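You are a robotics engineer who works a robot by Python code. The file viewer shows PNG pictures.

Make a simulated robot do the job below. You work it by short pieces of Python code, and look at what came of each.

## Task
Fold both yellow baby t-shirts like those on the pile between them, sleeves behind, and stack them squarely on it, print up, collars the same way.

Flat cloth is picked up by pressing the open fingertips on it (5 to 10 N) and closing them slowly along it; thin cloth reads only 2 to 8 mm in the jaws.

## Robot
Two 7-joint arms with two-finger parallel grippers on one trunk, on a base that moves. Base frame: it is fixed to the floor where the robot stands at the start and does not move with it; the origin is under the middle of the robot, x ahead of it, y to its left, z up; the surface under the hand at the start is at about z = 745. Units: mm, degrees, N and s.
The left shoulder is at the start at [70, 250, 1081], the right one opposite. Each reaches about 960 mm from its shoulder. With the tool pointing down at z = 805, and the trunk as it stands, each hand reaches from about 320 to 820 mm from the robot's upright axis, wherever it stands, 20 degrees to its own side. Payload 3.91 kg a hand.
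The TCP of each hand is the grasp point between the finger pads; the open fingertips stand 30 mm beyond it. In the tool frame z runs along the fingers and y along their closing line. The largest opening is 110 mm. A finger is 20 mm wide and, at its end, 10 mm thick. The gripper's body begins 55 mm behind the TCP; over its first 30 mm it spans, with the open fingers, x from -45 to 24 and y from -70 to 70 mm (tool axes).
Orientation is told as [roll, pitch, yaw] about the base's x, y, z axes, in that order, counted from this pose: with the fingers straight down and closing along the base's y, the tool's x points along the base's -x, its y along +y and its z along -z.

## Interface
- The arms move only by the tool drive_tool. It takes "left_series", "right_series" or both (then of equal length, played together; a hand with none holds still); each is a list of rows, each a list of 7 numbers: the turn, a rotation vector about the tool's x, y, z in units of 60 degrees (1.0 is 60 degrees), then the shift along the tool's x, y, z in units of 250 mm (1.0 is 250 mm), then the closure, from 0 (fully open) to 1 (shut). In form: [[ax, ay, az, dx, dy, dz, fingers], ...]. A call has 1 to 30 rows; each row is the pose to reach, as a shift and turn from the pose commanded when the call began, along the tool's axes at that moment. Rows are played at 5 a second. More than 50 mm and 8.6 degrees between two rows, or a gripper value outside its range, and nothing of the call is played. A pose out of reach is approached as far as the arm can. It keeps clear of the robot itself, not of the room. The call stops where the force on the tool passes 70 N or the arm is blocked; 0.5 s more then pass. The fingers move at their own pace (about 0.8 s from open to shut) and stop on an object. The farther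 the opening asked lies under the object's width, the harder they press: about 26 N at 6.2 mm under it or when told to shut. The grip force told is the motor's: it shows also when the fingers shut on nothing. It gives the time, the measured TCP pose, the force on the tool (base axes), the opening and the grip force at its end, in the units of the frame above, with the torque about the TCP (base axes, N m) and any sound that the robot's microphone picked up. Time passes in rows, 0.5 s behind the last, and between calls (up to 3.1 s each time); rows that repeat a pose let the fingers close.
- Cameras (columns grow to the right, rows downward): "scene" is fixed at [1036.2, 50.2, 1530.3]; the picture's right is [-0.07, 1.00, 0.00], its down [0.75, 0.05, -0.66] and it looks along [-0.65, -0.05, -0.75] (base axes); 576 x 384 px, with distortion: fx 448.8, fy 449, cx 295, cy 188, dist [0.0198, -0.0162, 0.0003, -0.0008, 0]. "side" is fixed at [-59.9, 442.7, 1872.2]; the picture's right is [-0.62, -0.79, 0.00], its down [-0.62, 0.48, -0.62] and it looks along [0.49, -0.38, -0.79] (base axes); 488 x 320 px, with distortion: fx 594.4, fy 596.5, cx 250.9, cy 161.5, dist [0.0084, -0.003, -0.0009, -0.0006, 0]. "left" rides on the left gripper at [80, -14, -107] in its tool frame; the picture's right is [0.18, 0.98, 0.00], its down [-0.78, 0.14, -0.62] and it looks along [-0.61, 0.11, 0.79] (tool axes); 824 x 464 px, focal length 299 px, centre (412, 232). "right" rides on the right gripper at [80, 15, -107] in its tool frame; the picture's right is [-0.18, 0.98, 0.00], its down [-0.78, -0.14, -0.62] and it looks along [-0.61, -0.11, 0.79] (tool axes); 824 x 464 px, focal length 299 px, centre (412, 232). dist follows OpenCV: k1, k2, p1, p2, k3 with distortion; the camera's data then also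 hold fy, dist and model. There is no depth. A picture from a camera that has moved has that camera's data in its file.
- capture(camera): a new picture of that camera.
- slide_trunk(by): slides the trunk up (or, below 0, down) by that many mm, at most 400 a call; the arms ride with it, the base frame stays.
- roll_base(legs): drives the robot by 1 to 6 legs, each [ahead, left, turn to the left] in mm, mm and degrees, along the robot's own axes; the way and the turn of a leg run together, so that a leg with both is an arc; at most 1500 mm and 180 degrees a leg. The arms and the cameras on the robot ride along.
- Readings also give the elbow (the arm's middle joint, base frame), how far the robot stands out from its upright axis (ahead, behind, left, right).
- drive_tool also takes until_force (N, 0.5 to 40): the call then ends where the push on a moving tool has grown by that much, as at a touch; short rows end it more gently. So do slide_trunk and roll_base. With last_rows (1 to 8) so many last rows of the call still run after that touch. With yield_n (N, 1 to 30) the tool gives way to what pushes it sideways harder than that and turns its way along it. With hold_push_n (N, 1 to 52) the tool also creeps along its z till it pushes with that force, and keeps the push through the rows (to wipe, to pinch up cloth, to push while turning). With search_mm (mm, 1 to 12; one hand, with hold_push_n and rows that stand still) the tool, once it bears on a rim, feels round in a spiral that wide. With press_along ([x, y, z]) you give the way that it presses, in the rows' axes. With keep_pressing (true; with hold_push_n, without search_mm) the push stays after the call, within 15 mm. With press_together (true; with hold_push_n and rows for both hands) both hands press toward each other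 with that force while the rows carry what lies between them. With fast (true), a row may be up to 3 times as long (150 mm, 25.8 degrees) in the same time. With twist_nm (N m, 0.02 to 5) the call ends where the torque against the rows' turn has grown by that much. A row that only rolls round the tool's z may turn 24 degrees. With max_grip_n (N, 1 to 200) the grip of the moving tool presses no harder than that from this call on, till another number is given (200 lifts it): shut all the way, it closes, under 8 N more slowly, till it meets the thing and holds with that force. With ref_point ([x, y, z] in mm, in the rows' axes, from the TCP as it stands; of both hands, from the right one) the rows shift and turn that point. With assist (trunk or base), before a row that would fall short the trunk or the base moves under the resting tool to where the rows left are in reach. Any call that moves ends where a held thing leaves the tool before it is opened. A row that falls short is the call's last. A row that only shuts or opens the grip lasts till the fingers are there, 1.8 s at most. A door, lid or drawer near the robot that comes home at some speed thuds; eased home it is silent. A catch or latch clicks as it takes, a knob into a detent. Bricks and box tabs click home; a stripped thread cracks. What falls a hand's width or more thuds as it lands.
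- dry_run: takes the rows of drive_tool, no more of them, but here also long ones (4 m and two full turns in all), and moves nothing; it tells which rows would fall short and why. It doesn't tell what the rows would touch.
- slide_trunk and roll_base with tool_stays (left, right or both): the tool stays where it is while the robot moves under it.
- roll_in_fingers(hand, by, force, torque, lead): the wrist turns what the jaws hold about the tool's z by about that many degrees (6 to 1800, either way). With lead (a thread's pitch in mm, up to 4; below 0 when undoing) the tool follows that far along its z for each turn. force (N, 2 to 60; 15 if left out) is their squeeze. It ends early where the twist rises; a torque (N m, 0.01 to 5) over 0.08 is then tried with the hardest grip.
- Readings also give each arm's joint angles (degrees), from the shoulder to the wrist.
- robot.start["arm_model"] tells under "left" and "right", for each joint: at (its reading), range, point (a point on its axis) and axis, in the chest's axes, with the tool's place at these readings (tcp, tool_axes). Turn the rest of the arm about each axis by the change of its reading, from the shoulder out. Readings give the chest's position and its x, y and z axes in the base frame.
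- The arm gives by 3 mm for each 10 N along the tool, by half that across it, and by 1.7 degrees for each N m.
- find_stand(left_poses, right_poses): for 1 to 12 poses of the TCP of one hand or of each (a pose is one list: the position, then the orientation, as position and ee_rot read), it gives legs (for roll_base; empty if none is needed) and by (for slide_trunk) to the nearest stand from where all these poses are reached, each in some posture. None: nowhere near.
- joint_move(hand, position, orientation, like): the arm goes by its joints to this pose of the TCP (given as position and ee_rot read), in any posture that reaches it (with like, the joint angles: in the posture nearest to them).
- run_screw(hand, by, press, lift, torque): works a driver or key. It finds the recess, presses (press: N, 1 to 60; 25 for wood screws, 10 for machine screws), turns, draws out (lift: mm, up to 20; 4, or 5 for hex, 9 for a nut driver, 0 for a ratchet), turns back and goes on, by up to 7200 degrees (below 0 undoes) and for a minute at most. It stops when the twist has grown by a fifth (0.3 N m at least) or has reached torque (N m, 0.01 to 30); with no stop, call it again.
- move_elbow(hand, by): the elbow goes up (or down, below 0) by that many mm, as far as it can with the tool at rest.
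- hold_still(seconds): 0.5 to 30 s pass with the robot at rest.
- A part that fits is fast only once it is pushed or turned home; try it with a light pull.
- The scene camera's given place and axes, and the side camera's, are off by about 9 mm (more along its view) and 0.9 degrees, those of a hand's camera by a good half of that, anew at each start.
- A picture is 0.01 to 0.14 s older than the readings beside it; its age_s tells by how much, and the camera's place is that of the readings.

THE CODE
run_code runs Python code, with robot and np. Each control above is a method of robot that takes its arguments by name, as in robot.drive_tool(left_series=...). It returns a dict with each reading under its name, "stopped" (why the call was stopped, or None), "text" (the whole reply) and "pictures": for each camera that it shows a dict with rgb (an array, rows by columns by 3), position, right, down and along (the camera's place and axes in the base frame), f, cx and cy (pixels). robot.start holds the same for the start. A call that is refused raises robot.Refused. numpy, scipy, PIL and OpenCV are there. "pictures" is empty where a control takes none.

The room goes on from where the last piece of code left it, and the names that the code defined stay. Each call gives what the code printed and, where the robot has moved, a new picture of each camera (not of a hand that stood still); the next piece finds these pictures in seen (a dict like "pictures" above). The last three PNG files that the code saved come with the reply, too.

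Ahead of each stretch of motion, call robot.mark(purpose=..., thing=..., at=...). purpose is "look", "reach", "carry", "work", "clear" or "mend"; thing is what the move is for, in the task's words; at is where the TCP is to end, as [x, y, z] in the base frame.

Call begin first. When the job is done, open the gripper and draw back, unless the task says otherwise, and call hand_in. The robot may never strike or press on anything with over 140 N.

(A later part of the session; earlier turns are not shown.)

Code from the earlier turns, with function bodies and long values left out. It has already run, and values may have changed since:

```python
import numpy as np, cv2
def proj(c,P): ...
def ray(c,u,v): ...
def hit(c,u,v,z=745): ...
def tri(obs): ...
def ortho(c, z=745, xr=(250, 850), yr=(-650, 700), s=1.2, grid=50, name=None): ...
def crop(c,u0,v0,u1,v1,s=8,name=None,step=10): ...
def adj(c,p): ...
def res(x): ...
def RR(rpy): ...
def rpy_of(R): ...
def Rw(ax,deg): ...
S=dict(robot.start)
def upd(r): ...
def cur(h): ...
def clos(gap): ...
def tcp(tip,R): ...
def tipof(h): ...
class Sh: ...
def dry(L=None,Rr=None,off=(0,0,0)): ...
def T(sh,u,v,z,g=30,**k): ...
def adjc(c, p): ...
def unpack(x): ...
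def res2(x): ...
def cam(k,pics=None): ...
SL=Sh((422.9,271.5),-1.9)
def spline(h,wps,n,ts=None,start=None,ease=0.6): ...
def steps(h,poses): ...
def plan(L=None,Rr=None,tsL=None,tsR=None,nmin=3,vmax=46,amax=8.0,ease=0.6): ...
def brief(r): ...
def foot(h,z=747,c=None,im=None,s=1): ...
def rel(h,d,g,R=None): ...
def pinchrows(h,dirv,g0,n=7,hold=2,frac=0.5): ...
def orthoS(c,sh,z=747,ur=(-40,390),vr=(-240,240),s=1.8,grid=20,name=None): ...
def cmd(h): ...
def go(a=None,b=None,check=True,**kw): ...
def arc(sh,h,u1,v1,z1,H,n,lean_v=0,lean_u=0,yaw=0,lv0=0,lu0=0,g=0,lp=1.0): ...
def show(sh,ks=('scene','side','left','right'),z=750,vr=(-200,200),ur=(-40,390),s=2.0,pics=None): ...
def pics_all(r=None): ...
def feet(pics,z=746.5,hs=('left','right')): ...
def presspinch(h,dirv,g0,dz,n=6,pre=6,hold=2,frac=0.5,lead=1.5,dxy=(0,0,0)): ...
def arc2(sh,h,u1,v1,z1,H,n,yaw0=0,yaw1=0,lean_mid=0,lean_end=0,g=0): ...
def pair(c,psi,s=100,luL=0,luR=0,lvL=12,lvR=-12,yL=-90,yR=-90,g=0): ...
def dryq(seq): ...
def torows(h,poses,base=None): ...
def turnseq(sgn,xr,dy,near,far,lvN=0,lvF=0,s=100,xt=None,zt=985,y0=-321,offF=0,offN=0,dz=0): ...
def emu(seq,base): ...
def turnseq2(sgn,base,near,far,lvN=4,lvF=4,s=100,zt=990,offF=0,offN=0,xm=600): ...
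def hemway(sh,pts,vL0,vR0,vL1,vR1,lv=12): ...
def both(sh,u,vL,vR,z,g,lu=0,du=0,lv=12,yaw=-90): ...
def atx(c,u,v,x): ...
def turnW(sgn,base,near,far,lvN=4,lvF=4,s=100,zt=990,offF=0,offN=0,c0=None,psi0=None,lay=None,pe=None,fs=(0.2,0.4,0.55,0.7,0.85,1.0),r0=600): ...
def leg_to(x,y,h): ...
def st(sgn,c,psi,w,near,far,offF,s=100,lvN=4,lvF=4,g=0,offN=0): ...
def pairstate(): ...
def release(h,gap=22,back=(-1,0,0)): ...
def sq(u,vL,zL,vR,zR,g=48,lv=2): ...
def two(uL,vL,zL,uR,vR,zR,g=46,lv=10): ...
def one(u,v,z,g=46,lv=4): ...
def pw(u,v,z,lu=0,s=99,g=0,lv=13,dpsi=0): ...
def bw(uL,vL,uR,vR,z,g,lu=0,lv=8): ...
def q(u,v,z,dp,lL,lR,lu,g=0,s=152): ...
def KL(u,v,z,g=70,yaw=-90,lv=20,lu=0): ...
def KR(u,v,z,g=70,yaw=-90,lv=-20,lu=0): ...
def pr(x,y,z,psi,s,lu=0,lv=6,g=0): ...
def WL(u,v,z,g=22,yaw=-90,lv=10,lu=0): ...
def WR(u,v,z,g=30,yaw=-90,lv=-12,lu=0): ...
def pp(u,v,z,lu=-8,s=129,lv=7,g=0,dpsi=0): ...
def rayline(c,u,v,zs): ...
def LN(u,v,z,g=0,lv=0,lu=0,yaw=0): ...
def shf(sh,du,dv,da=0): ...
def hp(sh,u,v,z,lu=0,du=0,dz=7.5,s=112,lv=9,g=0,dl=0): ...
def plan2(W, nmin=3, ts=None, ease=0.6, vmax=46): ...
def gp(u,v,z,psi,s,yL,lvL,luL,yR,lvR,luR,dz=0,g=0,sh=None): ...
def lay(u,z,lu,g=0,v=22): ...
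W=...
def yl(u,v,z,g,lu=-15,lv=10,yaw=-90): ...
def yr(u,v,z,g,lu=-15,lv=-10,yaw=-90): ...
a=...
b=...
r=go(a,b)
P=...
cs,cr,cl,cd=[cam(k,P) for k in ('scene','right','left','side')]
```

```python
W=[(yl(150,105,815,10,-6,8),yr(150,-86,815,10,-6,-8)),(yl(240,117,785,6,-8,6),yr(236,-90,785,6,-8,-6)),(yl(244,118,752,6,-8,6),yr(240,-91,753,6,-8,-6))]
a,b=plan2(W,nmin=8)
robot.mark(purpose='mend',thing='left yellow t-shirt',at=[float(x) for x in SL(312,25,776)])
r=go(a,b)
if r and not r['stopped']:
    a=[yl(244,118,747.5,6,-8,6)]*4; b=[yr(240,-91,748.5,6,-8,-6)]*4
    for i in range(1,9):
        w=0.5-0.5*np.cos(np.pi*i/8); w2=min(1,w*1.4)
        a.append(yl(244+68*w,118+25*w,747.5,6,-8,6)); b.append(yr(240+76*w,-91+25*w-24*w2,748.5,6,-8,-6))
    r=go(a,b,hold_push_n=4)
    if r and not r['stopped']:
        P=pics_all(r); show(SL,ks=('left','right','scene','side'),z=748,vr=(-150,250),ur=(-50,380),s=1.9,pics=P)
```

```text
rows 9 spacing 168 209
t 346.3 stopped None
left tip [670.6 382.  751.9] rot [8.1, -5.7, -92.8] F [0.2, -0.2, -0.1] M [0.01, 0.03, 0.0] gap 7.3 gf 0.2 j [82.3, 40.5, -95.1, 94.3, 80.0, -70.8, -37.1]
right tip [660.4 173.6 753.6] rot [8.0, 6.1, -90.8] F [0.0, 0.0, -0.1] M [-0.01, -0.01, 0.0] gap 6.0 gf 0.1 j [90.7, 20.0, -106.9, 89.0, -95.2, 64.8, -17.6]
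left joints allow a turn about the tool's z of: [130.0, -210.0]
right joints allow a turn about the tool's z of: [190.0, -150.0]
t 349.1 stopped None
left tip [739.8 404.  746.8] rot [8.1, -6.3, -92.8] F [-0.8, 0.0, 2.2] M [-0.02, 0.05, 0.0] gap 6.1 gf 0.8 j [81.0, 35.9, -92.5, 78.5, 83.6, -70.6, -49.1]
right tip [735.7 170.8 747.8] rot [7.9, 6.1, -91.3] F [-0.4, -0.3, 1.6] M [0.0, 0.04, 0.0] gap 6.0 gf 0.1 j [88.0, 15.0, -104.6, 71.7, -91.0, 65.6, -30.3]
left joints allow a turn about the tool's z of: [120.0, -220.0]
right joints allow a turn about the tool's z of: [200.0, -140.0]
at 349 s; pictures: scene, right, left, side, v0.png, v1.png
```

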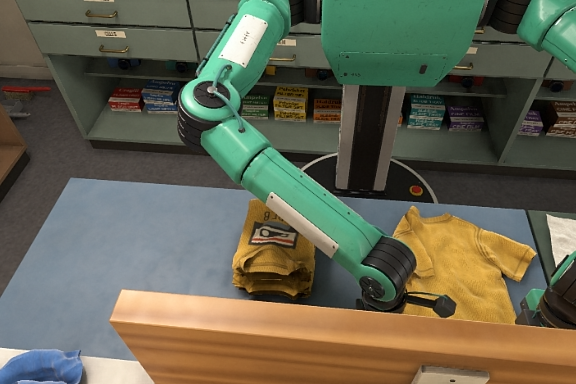

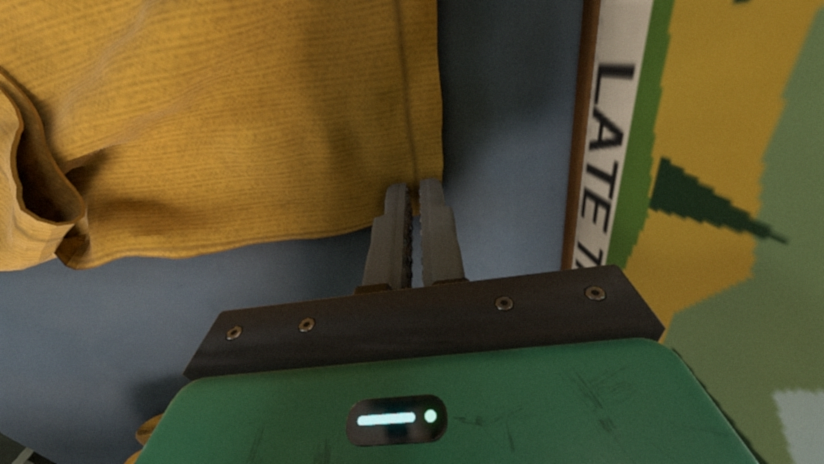

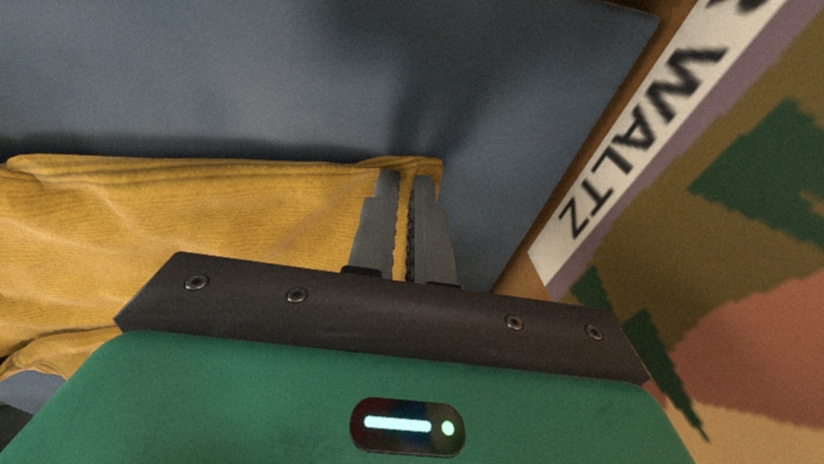

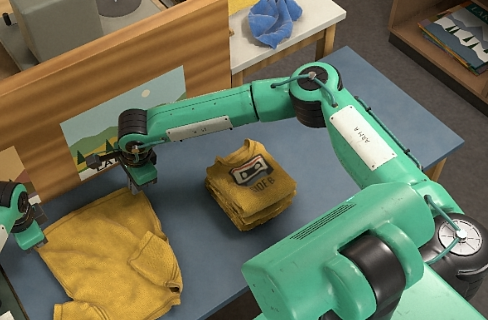

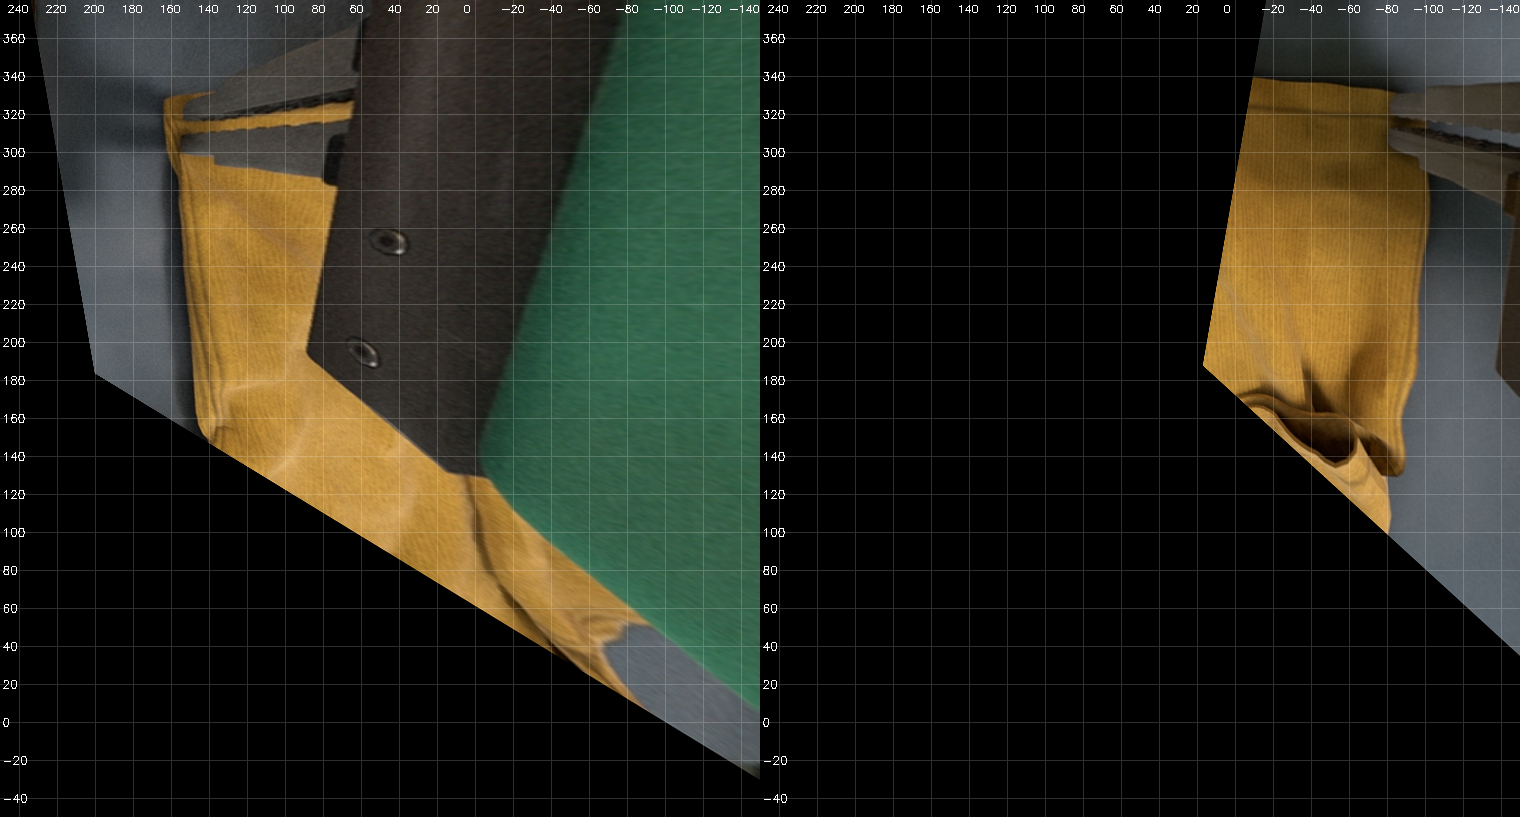

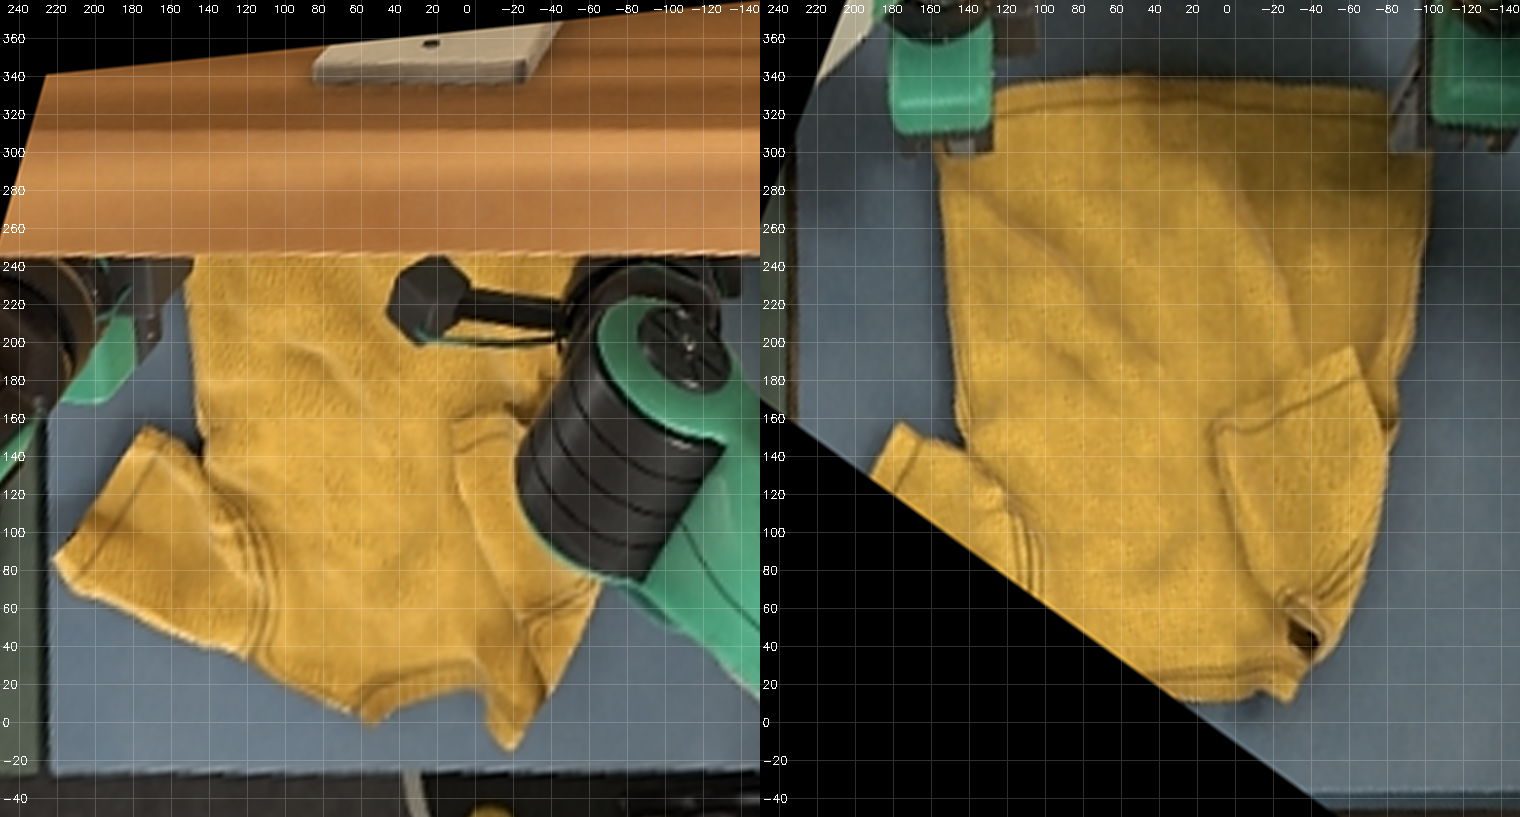

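```python
o=SL(1,8,0); SM=Sh((o[0],o[1]),SL.a+3.7)
print('hem corner',SM.inv(SL(316,-104,0)),'sleeve',SM.inv(SL(135,-15,0)))
W=[(yl(308,142,765,10,-8,6),yr(312,-90,765,10,-8,-6)),(yl(225,70,815,18,-3,8,-100),yr(300,-90,795,22,-5,-2,-45)),(yl(134,-14,785,22,0,8,-112),T(SM,306,-108,770,g=29))]
a,b=plan2(W,nmin=10,ease=0.4)
robot.mark(purpose='mend',thing='sleeve of the left yellow t-shirt',at=[float(x) for x in a[-1][0]])
r=go(a,b)
if r:
    P=pics_all(r); show(SM,ks=('left','right','scene','side'),z=749,vr=(-160,120),ur=(-30,370),s=2.2,pics=P)
```

```text
hem corner [ 307.11580123 -132.09422635    0.        ] sleeve [132.23644976 -31.59938853   0.        ]
rows 16 spacing 169 232
t 353.0 stopped None
left tip [556.1 252.  783.8] rot [3.0, -7.1, -113.8] F [0.2, 0.1, -0.2] M [-0.03, 0.04, -0.01] gap 23.0 gf 0.2 j [83.2, 31.0, -93.4, 106.9, 84.1, -77.6, -37.6]
right tip [734.  181.4 768.4] rot [-0.1, -0.3, 1.8] F [0.1, -0.2, 0.0] M [0.02, 0.02, 0.0] gap 29.2 gf 0.0 j [88.4, 8.8, -102.2, 62.0, -86.0, 77.9, -128.6]
left joints allow a turn about the tool's z of: [130.0, -210.0]
right joints allow a turn about the tool's z of: [300.0, -40.0]
at 353 s; pictures: scene, right, left, side, v0.png, v1.png
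```

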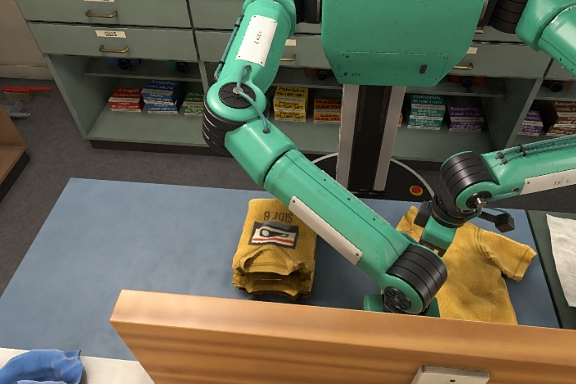

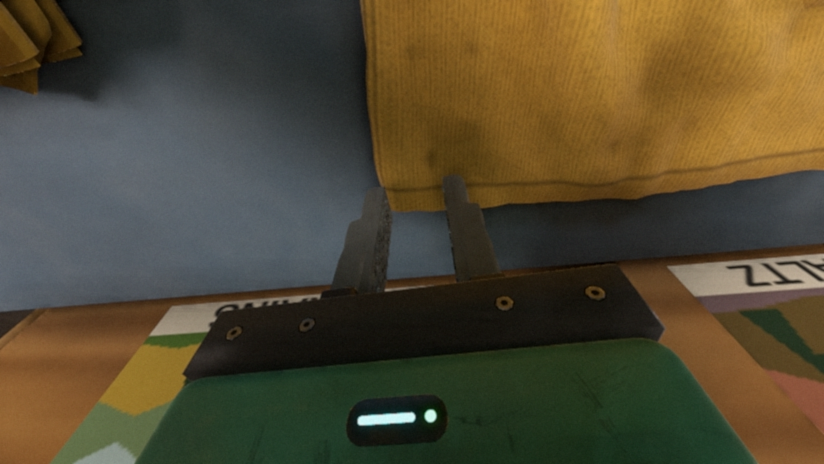

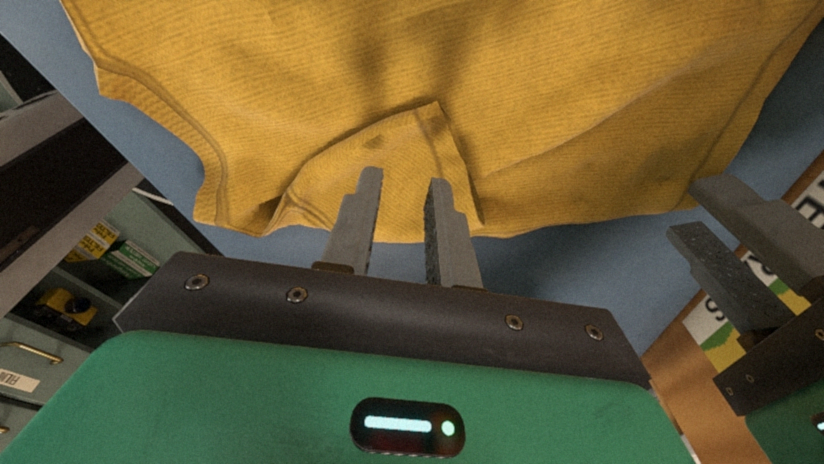

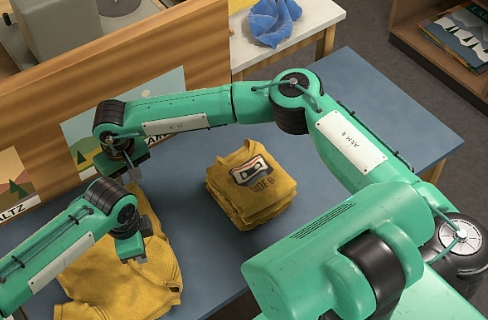

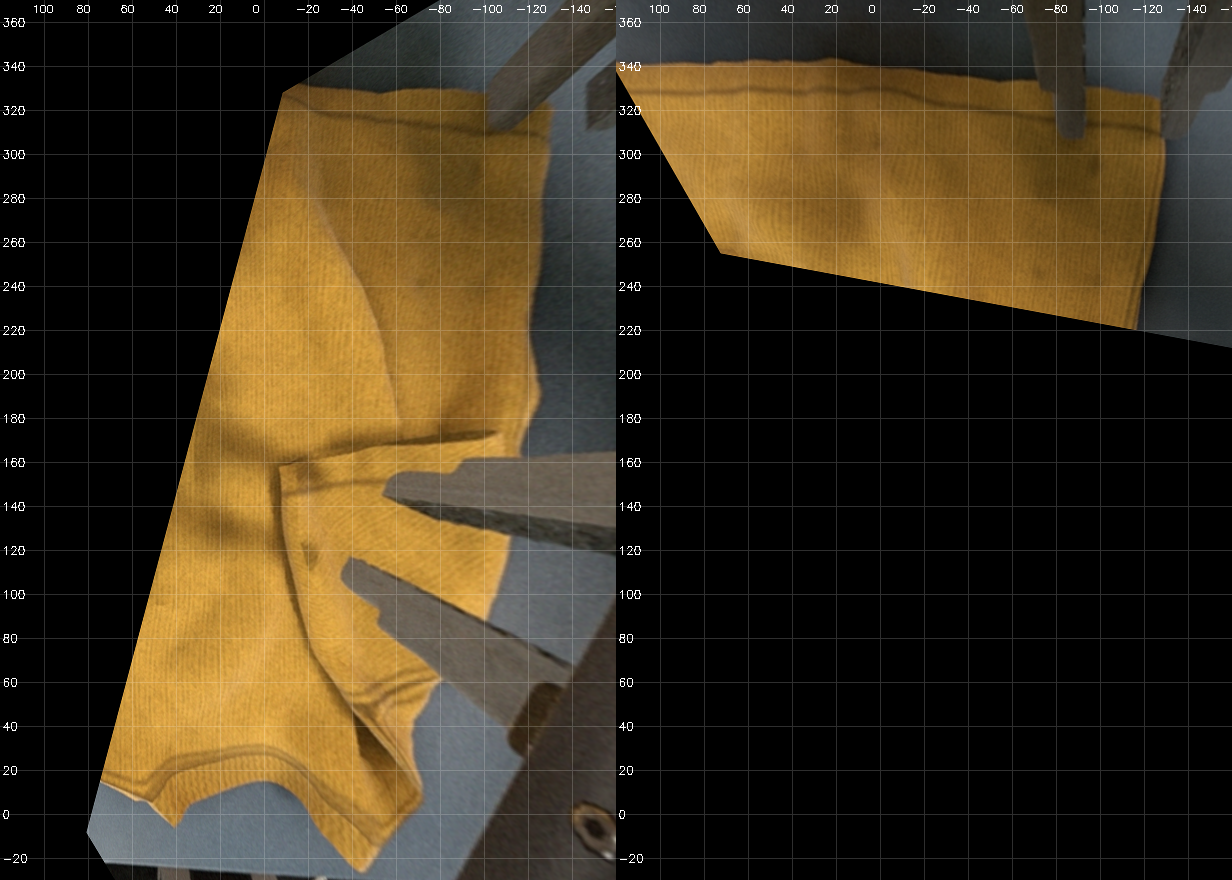

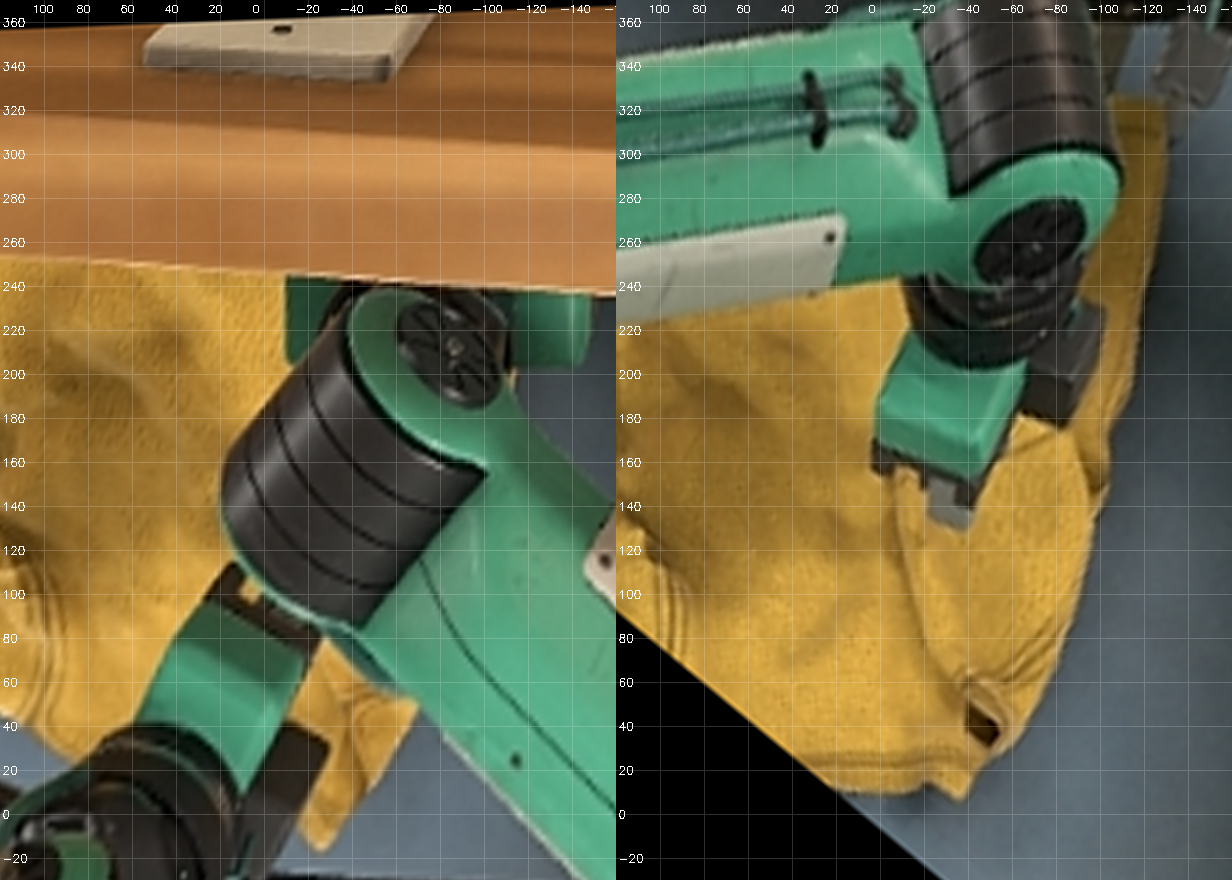

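```python
a=presspinch('left',SM.u,23,783.8-751,n=6,pre=6,frac=0,lead=0); b=presspinch('right',SM.v,29.2,768.4-748.5,n=6,pre=6,dxy=-SM.v*7.5-SM.u*3)
r=go(a,b,check=False,hold_push_n=6)
P=pics_all(r); print(SM.inv(tipof('left')),SM.inv(tipof('right')))
```

```text
t 360.8 stopped None
left tip [556.1 251.7 748.1] rot [2.9, -7.4, -113.7] F [0.0, -0.3, 6.4] M [0.06, 0.07, -0.01] gap 4.5 gf 2.6 j [79.8, 30.6, -94.6, 105.2, 81.1, -75.3, -38.5]
right tip [731.  186.2 745.3] rot [0.1, -0.3, 1.9] F [-0.3, -1.7, 5.9] M [0.0, 0.02, 0.0] gap 4.2 gf 8.2 j [86.4, 7.9, -102.7, 60.8, -86.9, 76.3, -128.8]
left joints allow a turn about the tool's z of: [130.0, -210.0]
right joints allow a turn about the tool's z of: [300.0, -40.0]
[131.03547771 -31.93766966 748.08796442] [ 303.70840408 -102.89539169  745.30045692]
at 361 s; pictures: scene, right, left, side
```

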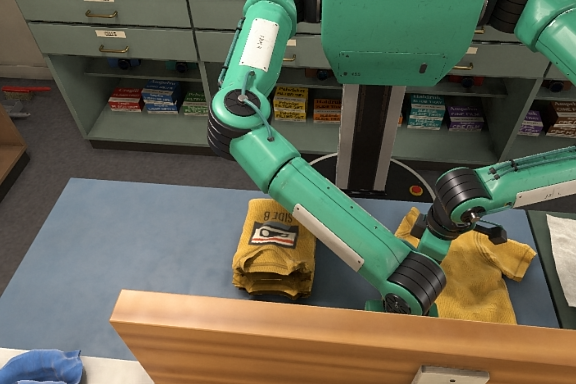

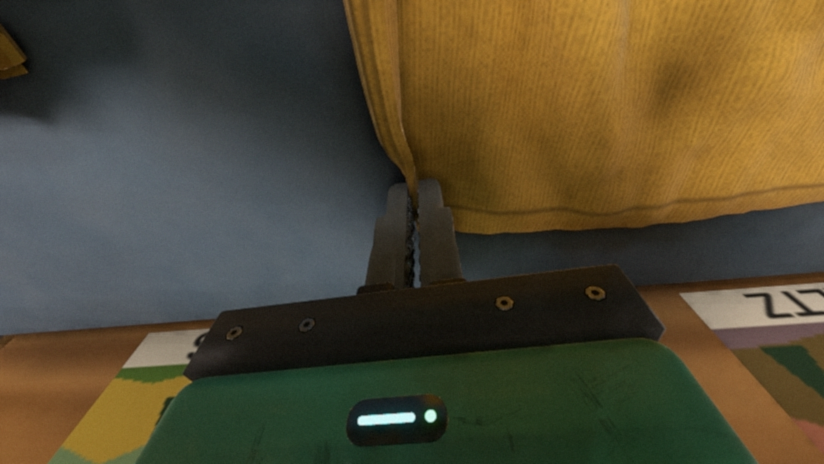

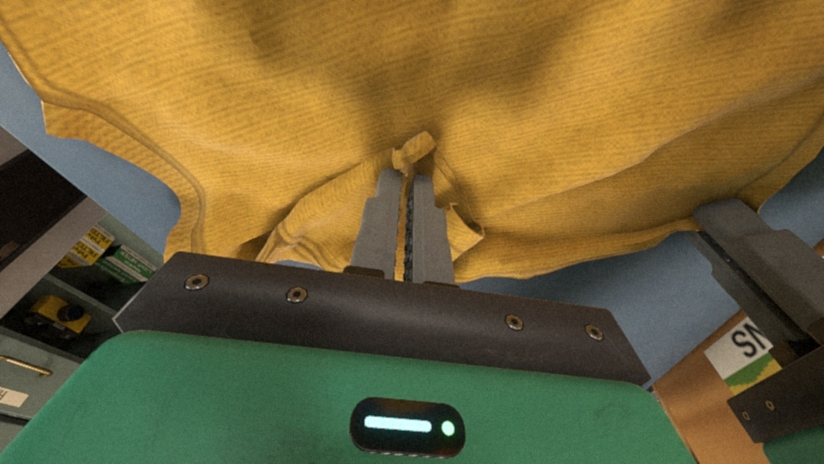

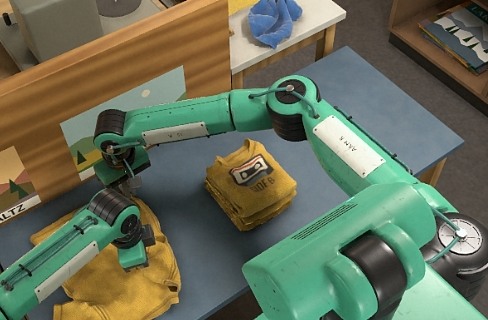

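```python
S['left_finger_gap']=S['right_finger_gap']=0
def ml(u,v,z,g=0,yaw=-90,lv=8,lu=0): return T(SM,u,v,z,g=g,yaw=yaw,lean_v=lv,lean_u=lu)
def m0(u,v,z,g=0,lv=0,yaw=0): return T(SM,u,v,z,g=g,yaw=yaw,lean_v=lv)
W=[(ml(128,-30,768,yaw=-113),m0(304,-95,757,lv=2)),(ml(116,-14,795,yaw=-102),m0(305,-72,772,lv=7))]
a,b=plan2(W,nmin=5)
r=go(a,b)
if r:
    P=pics_all(r)
```

```text
rows 5 spacing 187 199
t 362.3 stopped None
left tip [541.2 269.8 794.6] rot [1.7, -7.8, -100.9] F [0.4, -0.1, -0.3] M [0.01, 0.06, -0.04] gap 3.1 gf 25.8 j [82.6, 34.4, -91.4, 111.2, 83.7, -79.2, -24.0]
right tip [731.2 217.6 770.2] rot [-7.2, 0.1, 1.8] F [0.1, -0.5, -0.5] M [0.05, 0.02, 0.01] gap 4.2 gf 6.9 j [88.8, 0.1, -104.3, 54.3, -87.0, 83.3, -127.4]
left joints allow a turn about the tool's z of: [140.0, -200.0]
right joints allow a turn about the tool's z of: [300.0, -40.0]
at 362 s; pictures: scene, right, left, side
```

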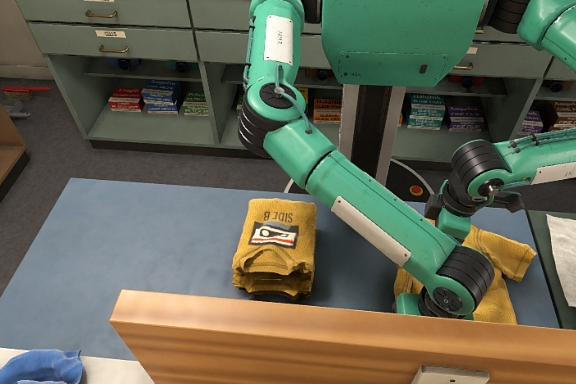

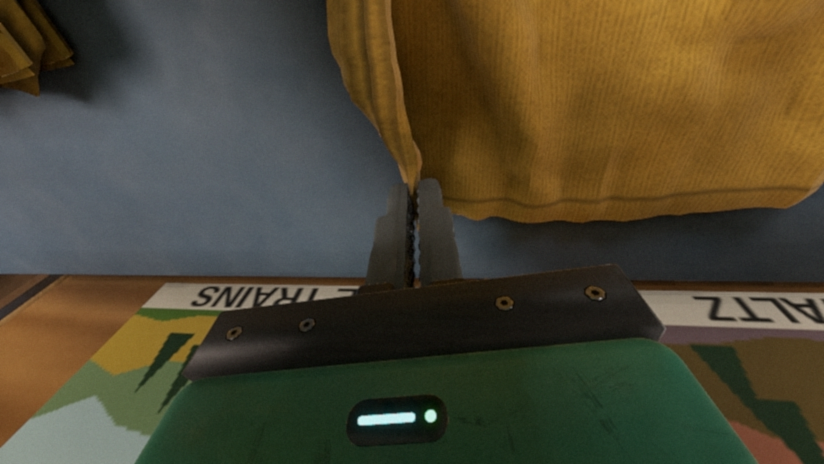

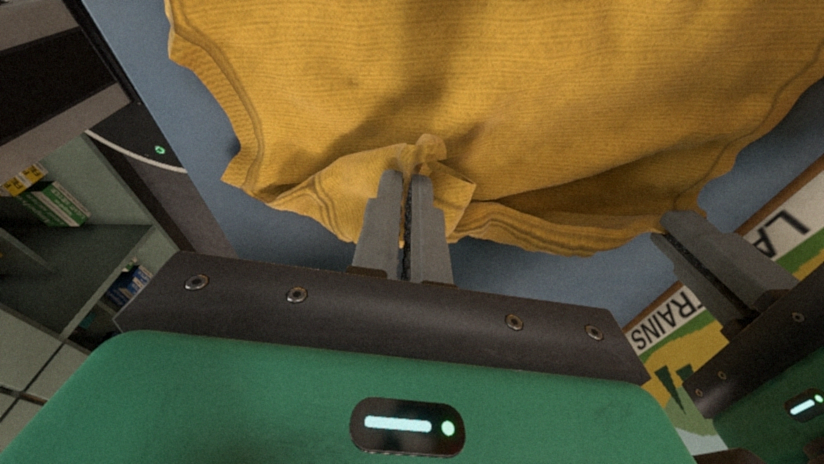

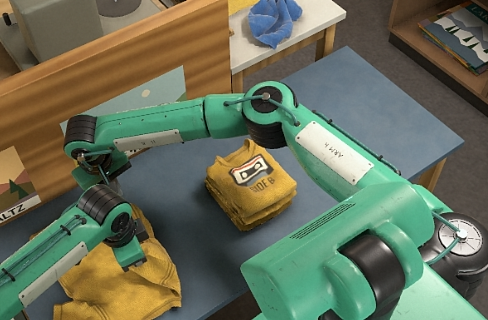

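```python
S['left_finger_gap']=S['right_finger_gap']=0
W=[(ml(104,18,785,yaw=-85),m0(308,-52,765,lv=11)),(ml(97,40,761,yaw=-72),m0(310,-37,756,lv=13))]
a,b=plan2(W,nmin=6)
r=go(a,b)
if r:
    P=pics_all(r); show(SM,ks=('left','right','scene','side'),z=751,vr=(-130,150),ur=(-30,370),s=2.2,pics=P)
```

```text
rows 6 spacing 202 227
t 364.0 stopped None
left tip [518.8 322.1 761.2] rot [-2.6, -7.4, -69.9] F [0.4, -0.3, -0.2] M [0.02, 0.06, -0.03] gap 3.0 gf 25.8 j [78.8, 42.4, -92.5, 116.4, 79.8, -77.1, 4.1]
right tip [734.9 252.6 755.5] rot [-12.9, 0.0, 1.8] F [-0.2, -0.1, -0.2] M [0.01, -0.02, 0.01] gap 4.0 gf 7.7 j [86.8, -9.9, -106.7, 41.5, -88.4, 86.6, -129.8]
left joints allow a turn about the tool's z of: [170.0, -170.0]
right joints allow a turn about the tool's z of: [300.0, -40.0]
at 364 s; pictures: scene, right, left, side, v0.png, v1.png
```

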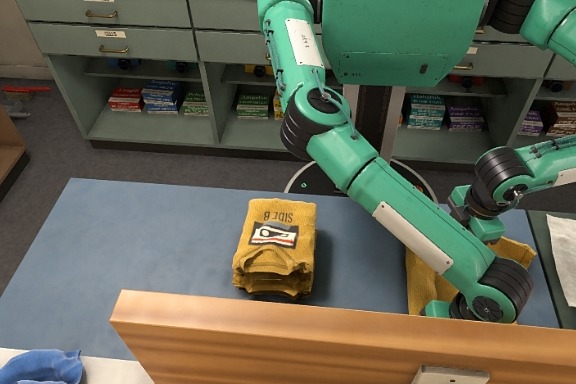

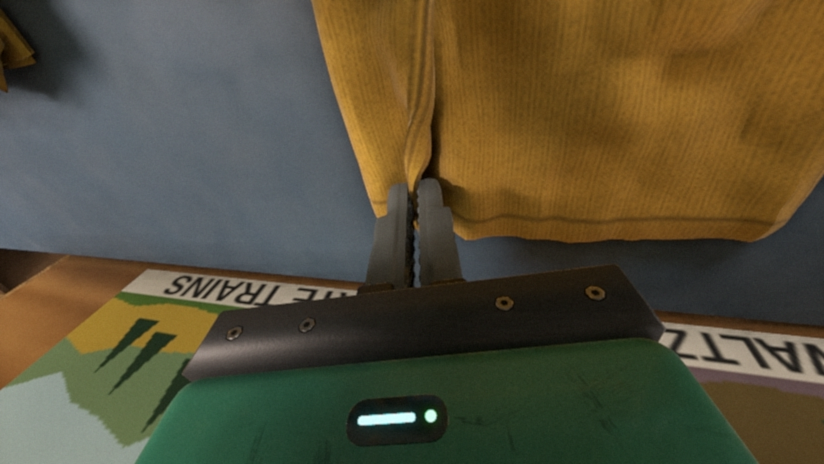

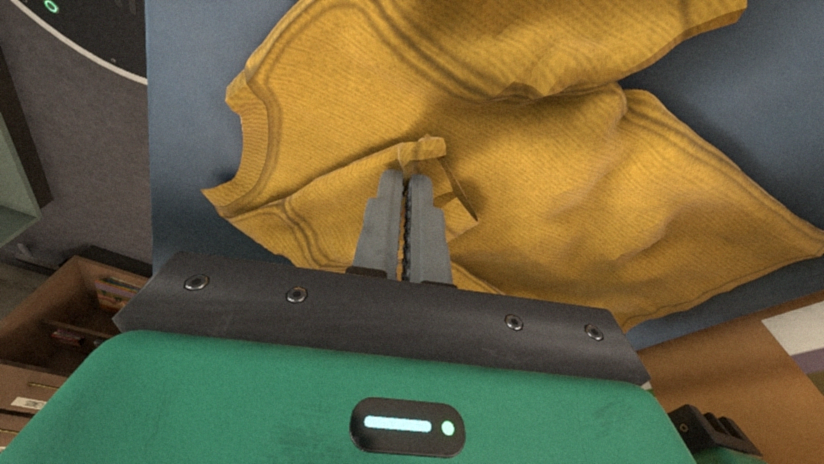

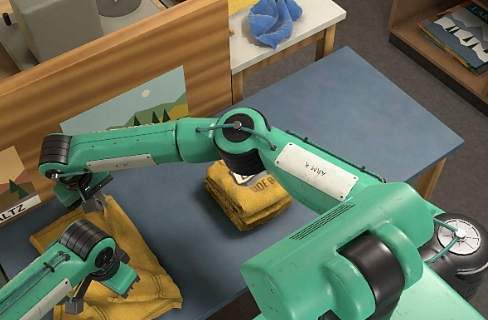

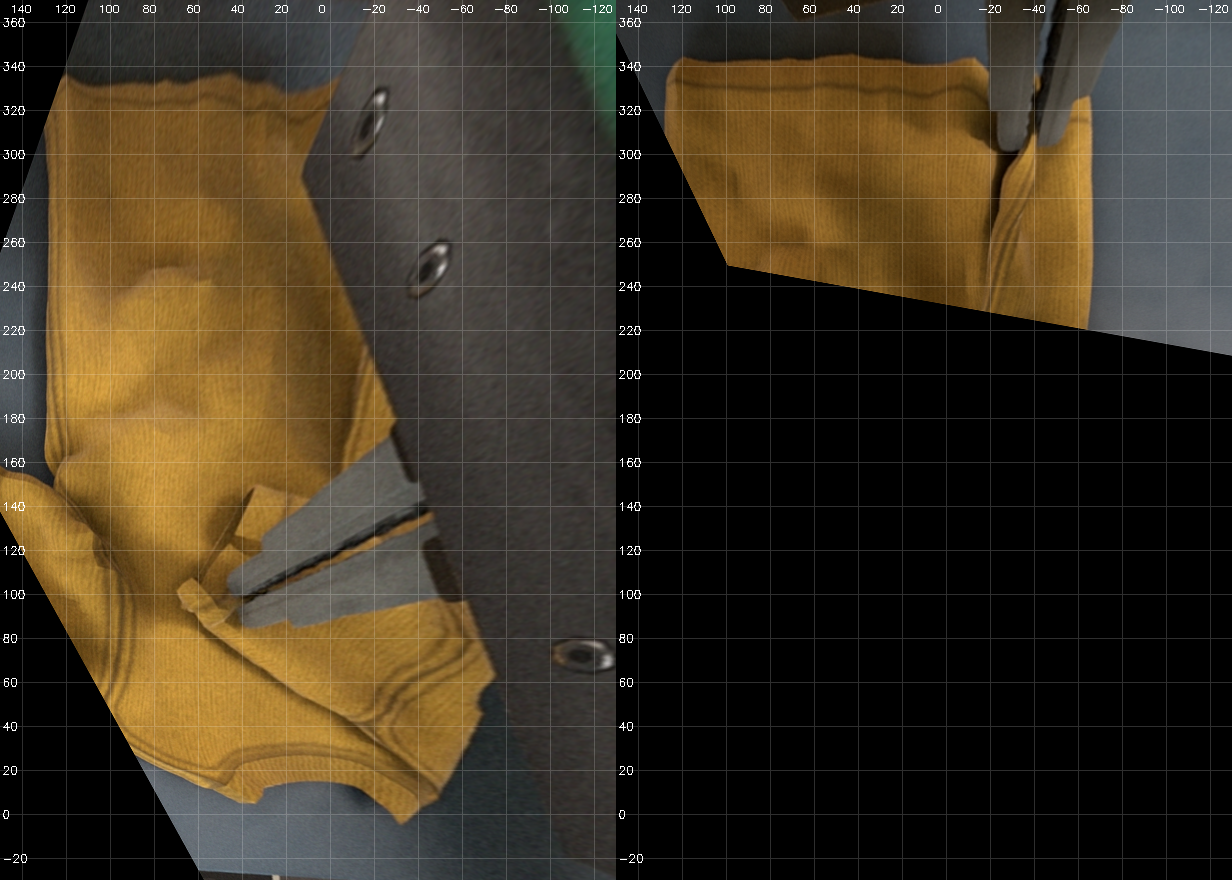

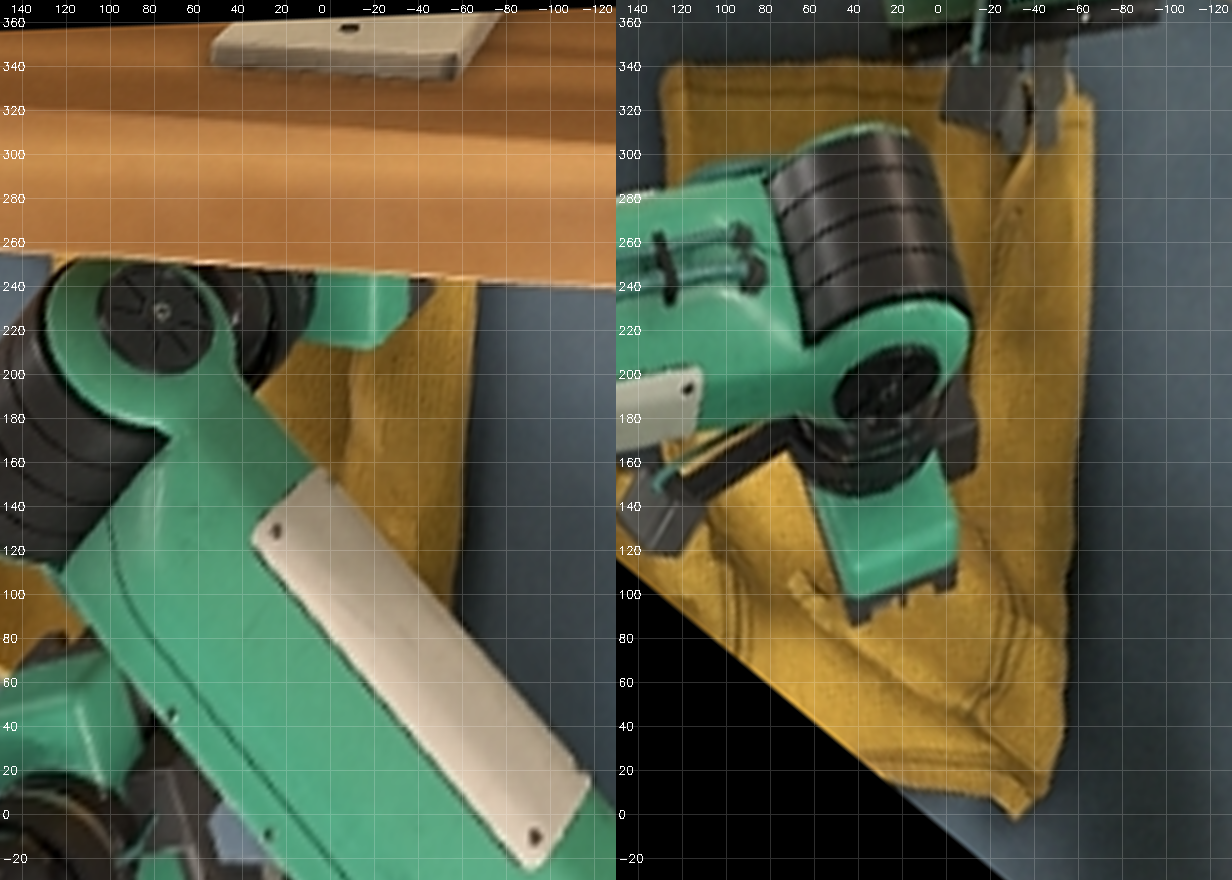

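```python
slv=[m0(105,188,790),m0(105,188,746),m0(105,66,832,lv=-8),m0(105,-40,760,lv=-14),m0(108,-80,756,lv=-6)]
hem=[m0(318,116,790),m0(318,116,746),m0(318,72,772,lv=-8),m0(318,40,756,lv=-14),m0(318,5,754,lv=-6)]
for base in ((24.8,194.3,0.3),(25,240,0),(25,280,0),(25,194,10)):
    print(base,'Lfar:',dryq(emu(list(zip(hem,slv)),base)))
    print(base,'Rfar:',dryq(emu(list(zip(slv,hem)),base)))
PL=[pp(u,1,z,lu,s=125,lv=8) for u,z,lu in ((140,1170,-12),(50,1040,-8),(-30,1035,-6),(0,975,0),(125,860,20),(180,855,9))]
for base in ((24.8,194.3,0.3),(25,240,0),(25,280,0),(25,194,10)): print(base,dryq(emu(PL,base)))
```

```text
(24.8, 194.3, 0.3) Lfar: left : row 1 (row 1: the arm would meet the other arm; short by 173.0 mm and 53.0 degrees | right : row 1 (row 1: the arm would meet the other arm; short by 232.0 mm and 10.0 degrees
(24.8, 194.3, 0.3) Rfar: right : row 1, 2, 3 (row 1: joint 2 at its end; short by 63.0 mm and 5.0 degrees
(25, 240, 0) Lfar: left : row 1 (row 1: the arm would meet the other arm; short by 166.0 mm and 53.0 degrees | right : row 1 (row 1: the arm would meet the other arm; short by 211.0 mm and 10.0 degrees
(25, 240, 0) Rfar: right : row 2 (row 2: joint 2 at its end; short by 33.0 mm and 0.0 degrees
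(25, 280, 0) Lfar: left : row 1 (row 1: the arm would meet the other arm; short by 165.0 mm and 54.0 degrees | right : row 1 (row 1: the arm would meet the other arm; short by 193.0 mm and 10.0 degrees
(25, 280, 0) Rfar: every row is in reach
(25, 194, 10) Lfar: left : row 1 (row 1: the arm would meet the other arm; short by 196.0 mm and 49.0 degrees | right : row 1 (row 1: the arm would meet the other arm; short by 153.0 mm and 11.0 degrees
(25, 194, 10) Rfar: every row is in reach
(24.8, 194.3, 0.3) every row is in reach
(25, 240, 0) every row is in reach
(25, 280, 0) left : row 6 (row 6: joint 2 at its end; short by 45.0 mm and 10.0 degrees
(25, 194, 10) left : row 5, 6 (row 5: joint 2 at its end; short by 6.0 mm and 1.0 degrees
at 364 s; pictures: scene, side
```

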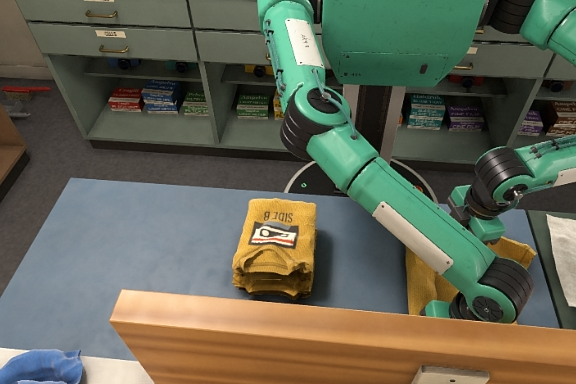

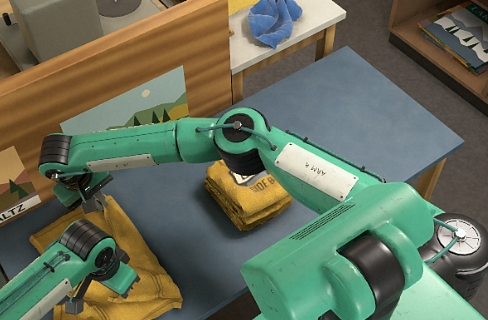

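```python
a=[ml(99,33,758,0,-73),ml(100,28,756,10,-74),ml(100,28,757,20,-74),ml(100,30,768,22,-72)]
b=[m0(310,-37,755,8,13),m0(310,-34,754,14,11),m0(310,-20,753.5,14,8),m0(310,-6,754,14,5)]
n=22
a+=spline('left',[ml(104,75,810,26,-55,8),ml(170,150,825,29,-25,6),m0(270,140,810,29,2),m0(320,116,772,29),m0(320,116,772,29)],n,start=a[-1],ts=[0.2,0.42,0.64,0.85,1],ease=0.3)
b+=spline('right',[m0(305,-8,785,18,2),m0(230,-80,825,26,-5),m0(115,-50,830,29,-3),m0(95,90,815,29),m0(104,186,776,29)],n,start=b[-1],ts=[0.1,0.3,0.52,0.78,1],ease=0.3)
print(steps('left',a),steps('right',b))
robot.mark(purpose='reach',thing='left yellow t-shirt',at=[float(x) for x in b[-1][0]])
r=go(a,b)
if r:
    P=pics_all(r); show(SM,ks=('left','right','scene','side'),z=748,vr=(-100,250),ur=(-30,370),s=2.1,pics=P)
```

```text
(np.float64(28.376332254455097), 7.0891199544909655) (np.float64(33.88496871732683), 3.0002209841782532)
t 370.2 stopped None
left tip [740.6 406.4 772.8] rot [-0.1, -0.4, 2.0] F [-0.2, -0.3, -0.3] M [0.02, -0.01, 0.0] gap 27.8 gf 0.1 j [83.2, 30.8, -91.2, 72.1, 85.4, -83.3, 43.5]
right tip [522.4 469.1 775.6] rot [0.0, 0.1, 1.6] F [-0.1, 0.0, -0.3] M [-0.02, 0.0, 0.0] gap 29.1 gf 0.1 j [87.9, -21.0, -101.1, 63.2, -87.3, 79.7, -97.3]
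left joints allow a turn about the tool's z of: [210.0, -130.0]
right joints allow a turn about the tool's z of: [270.0, -70.0]
at 370 s; pictures: scene, right, left, side, v0.png, v1.png
```

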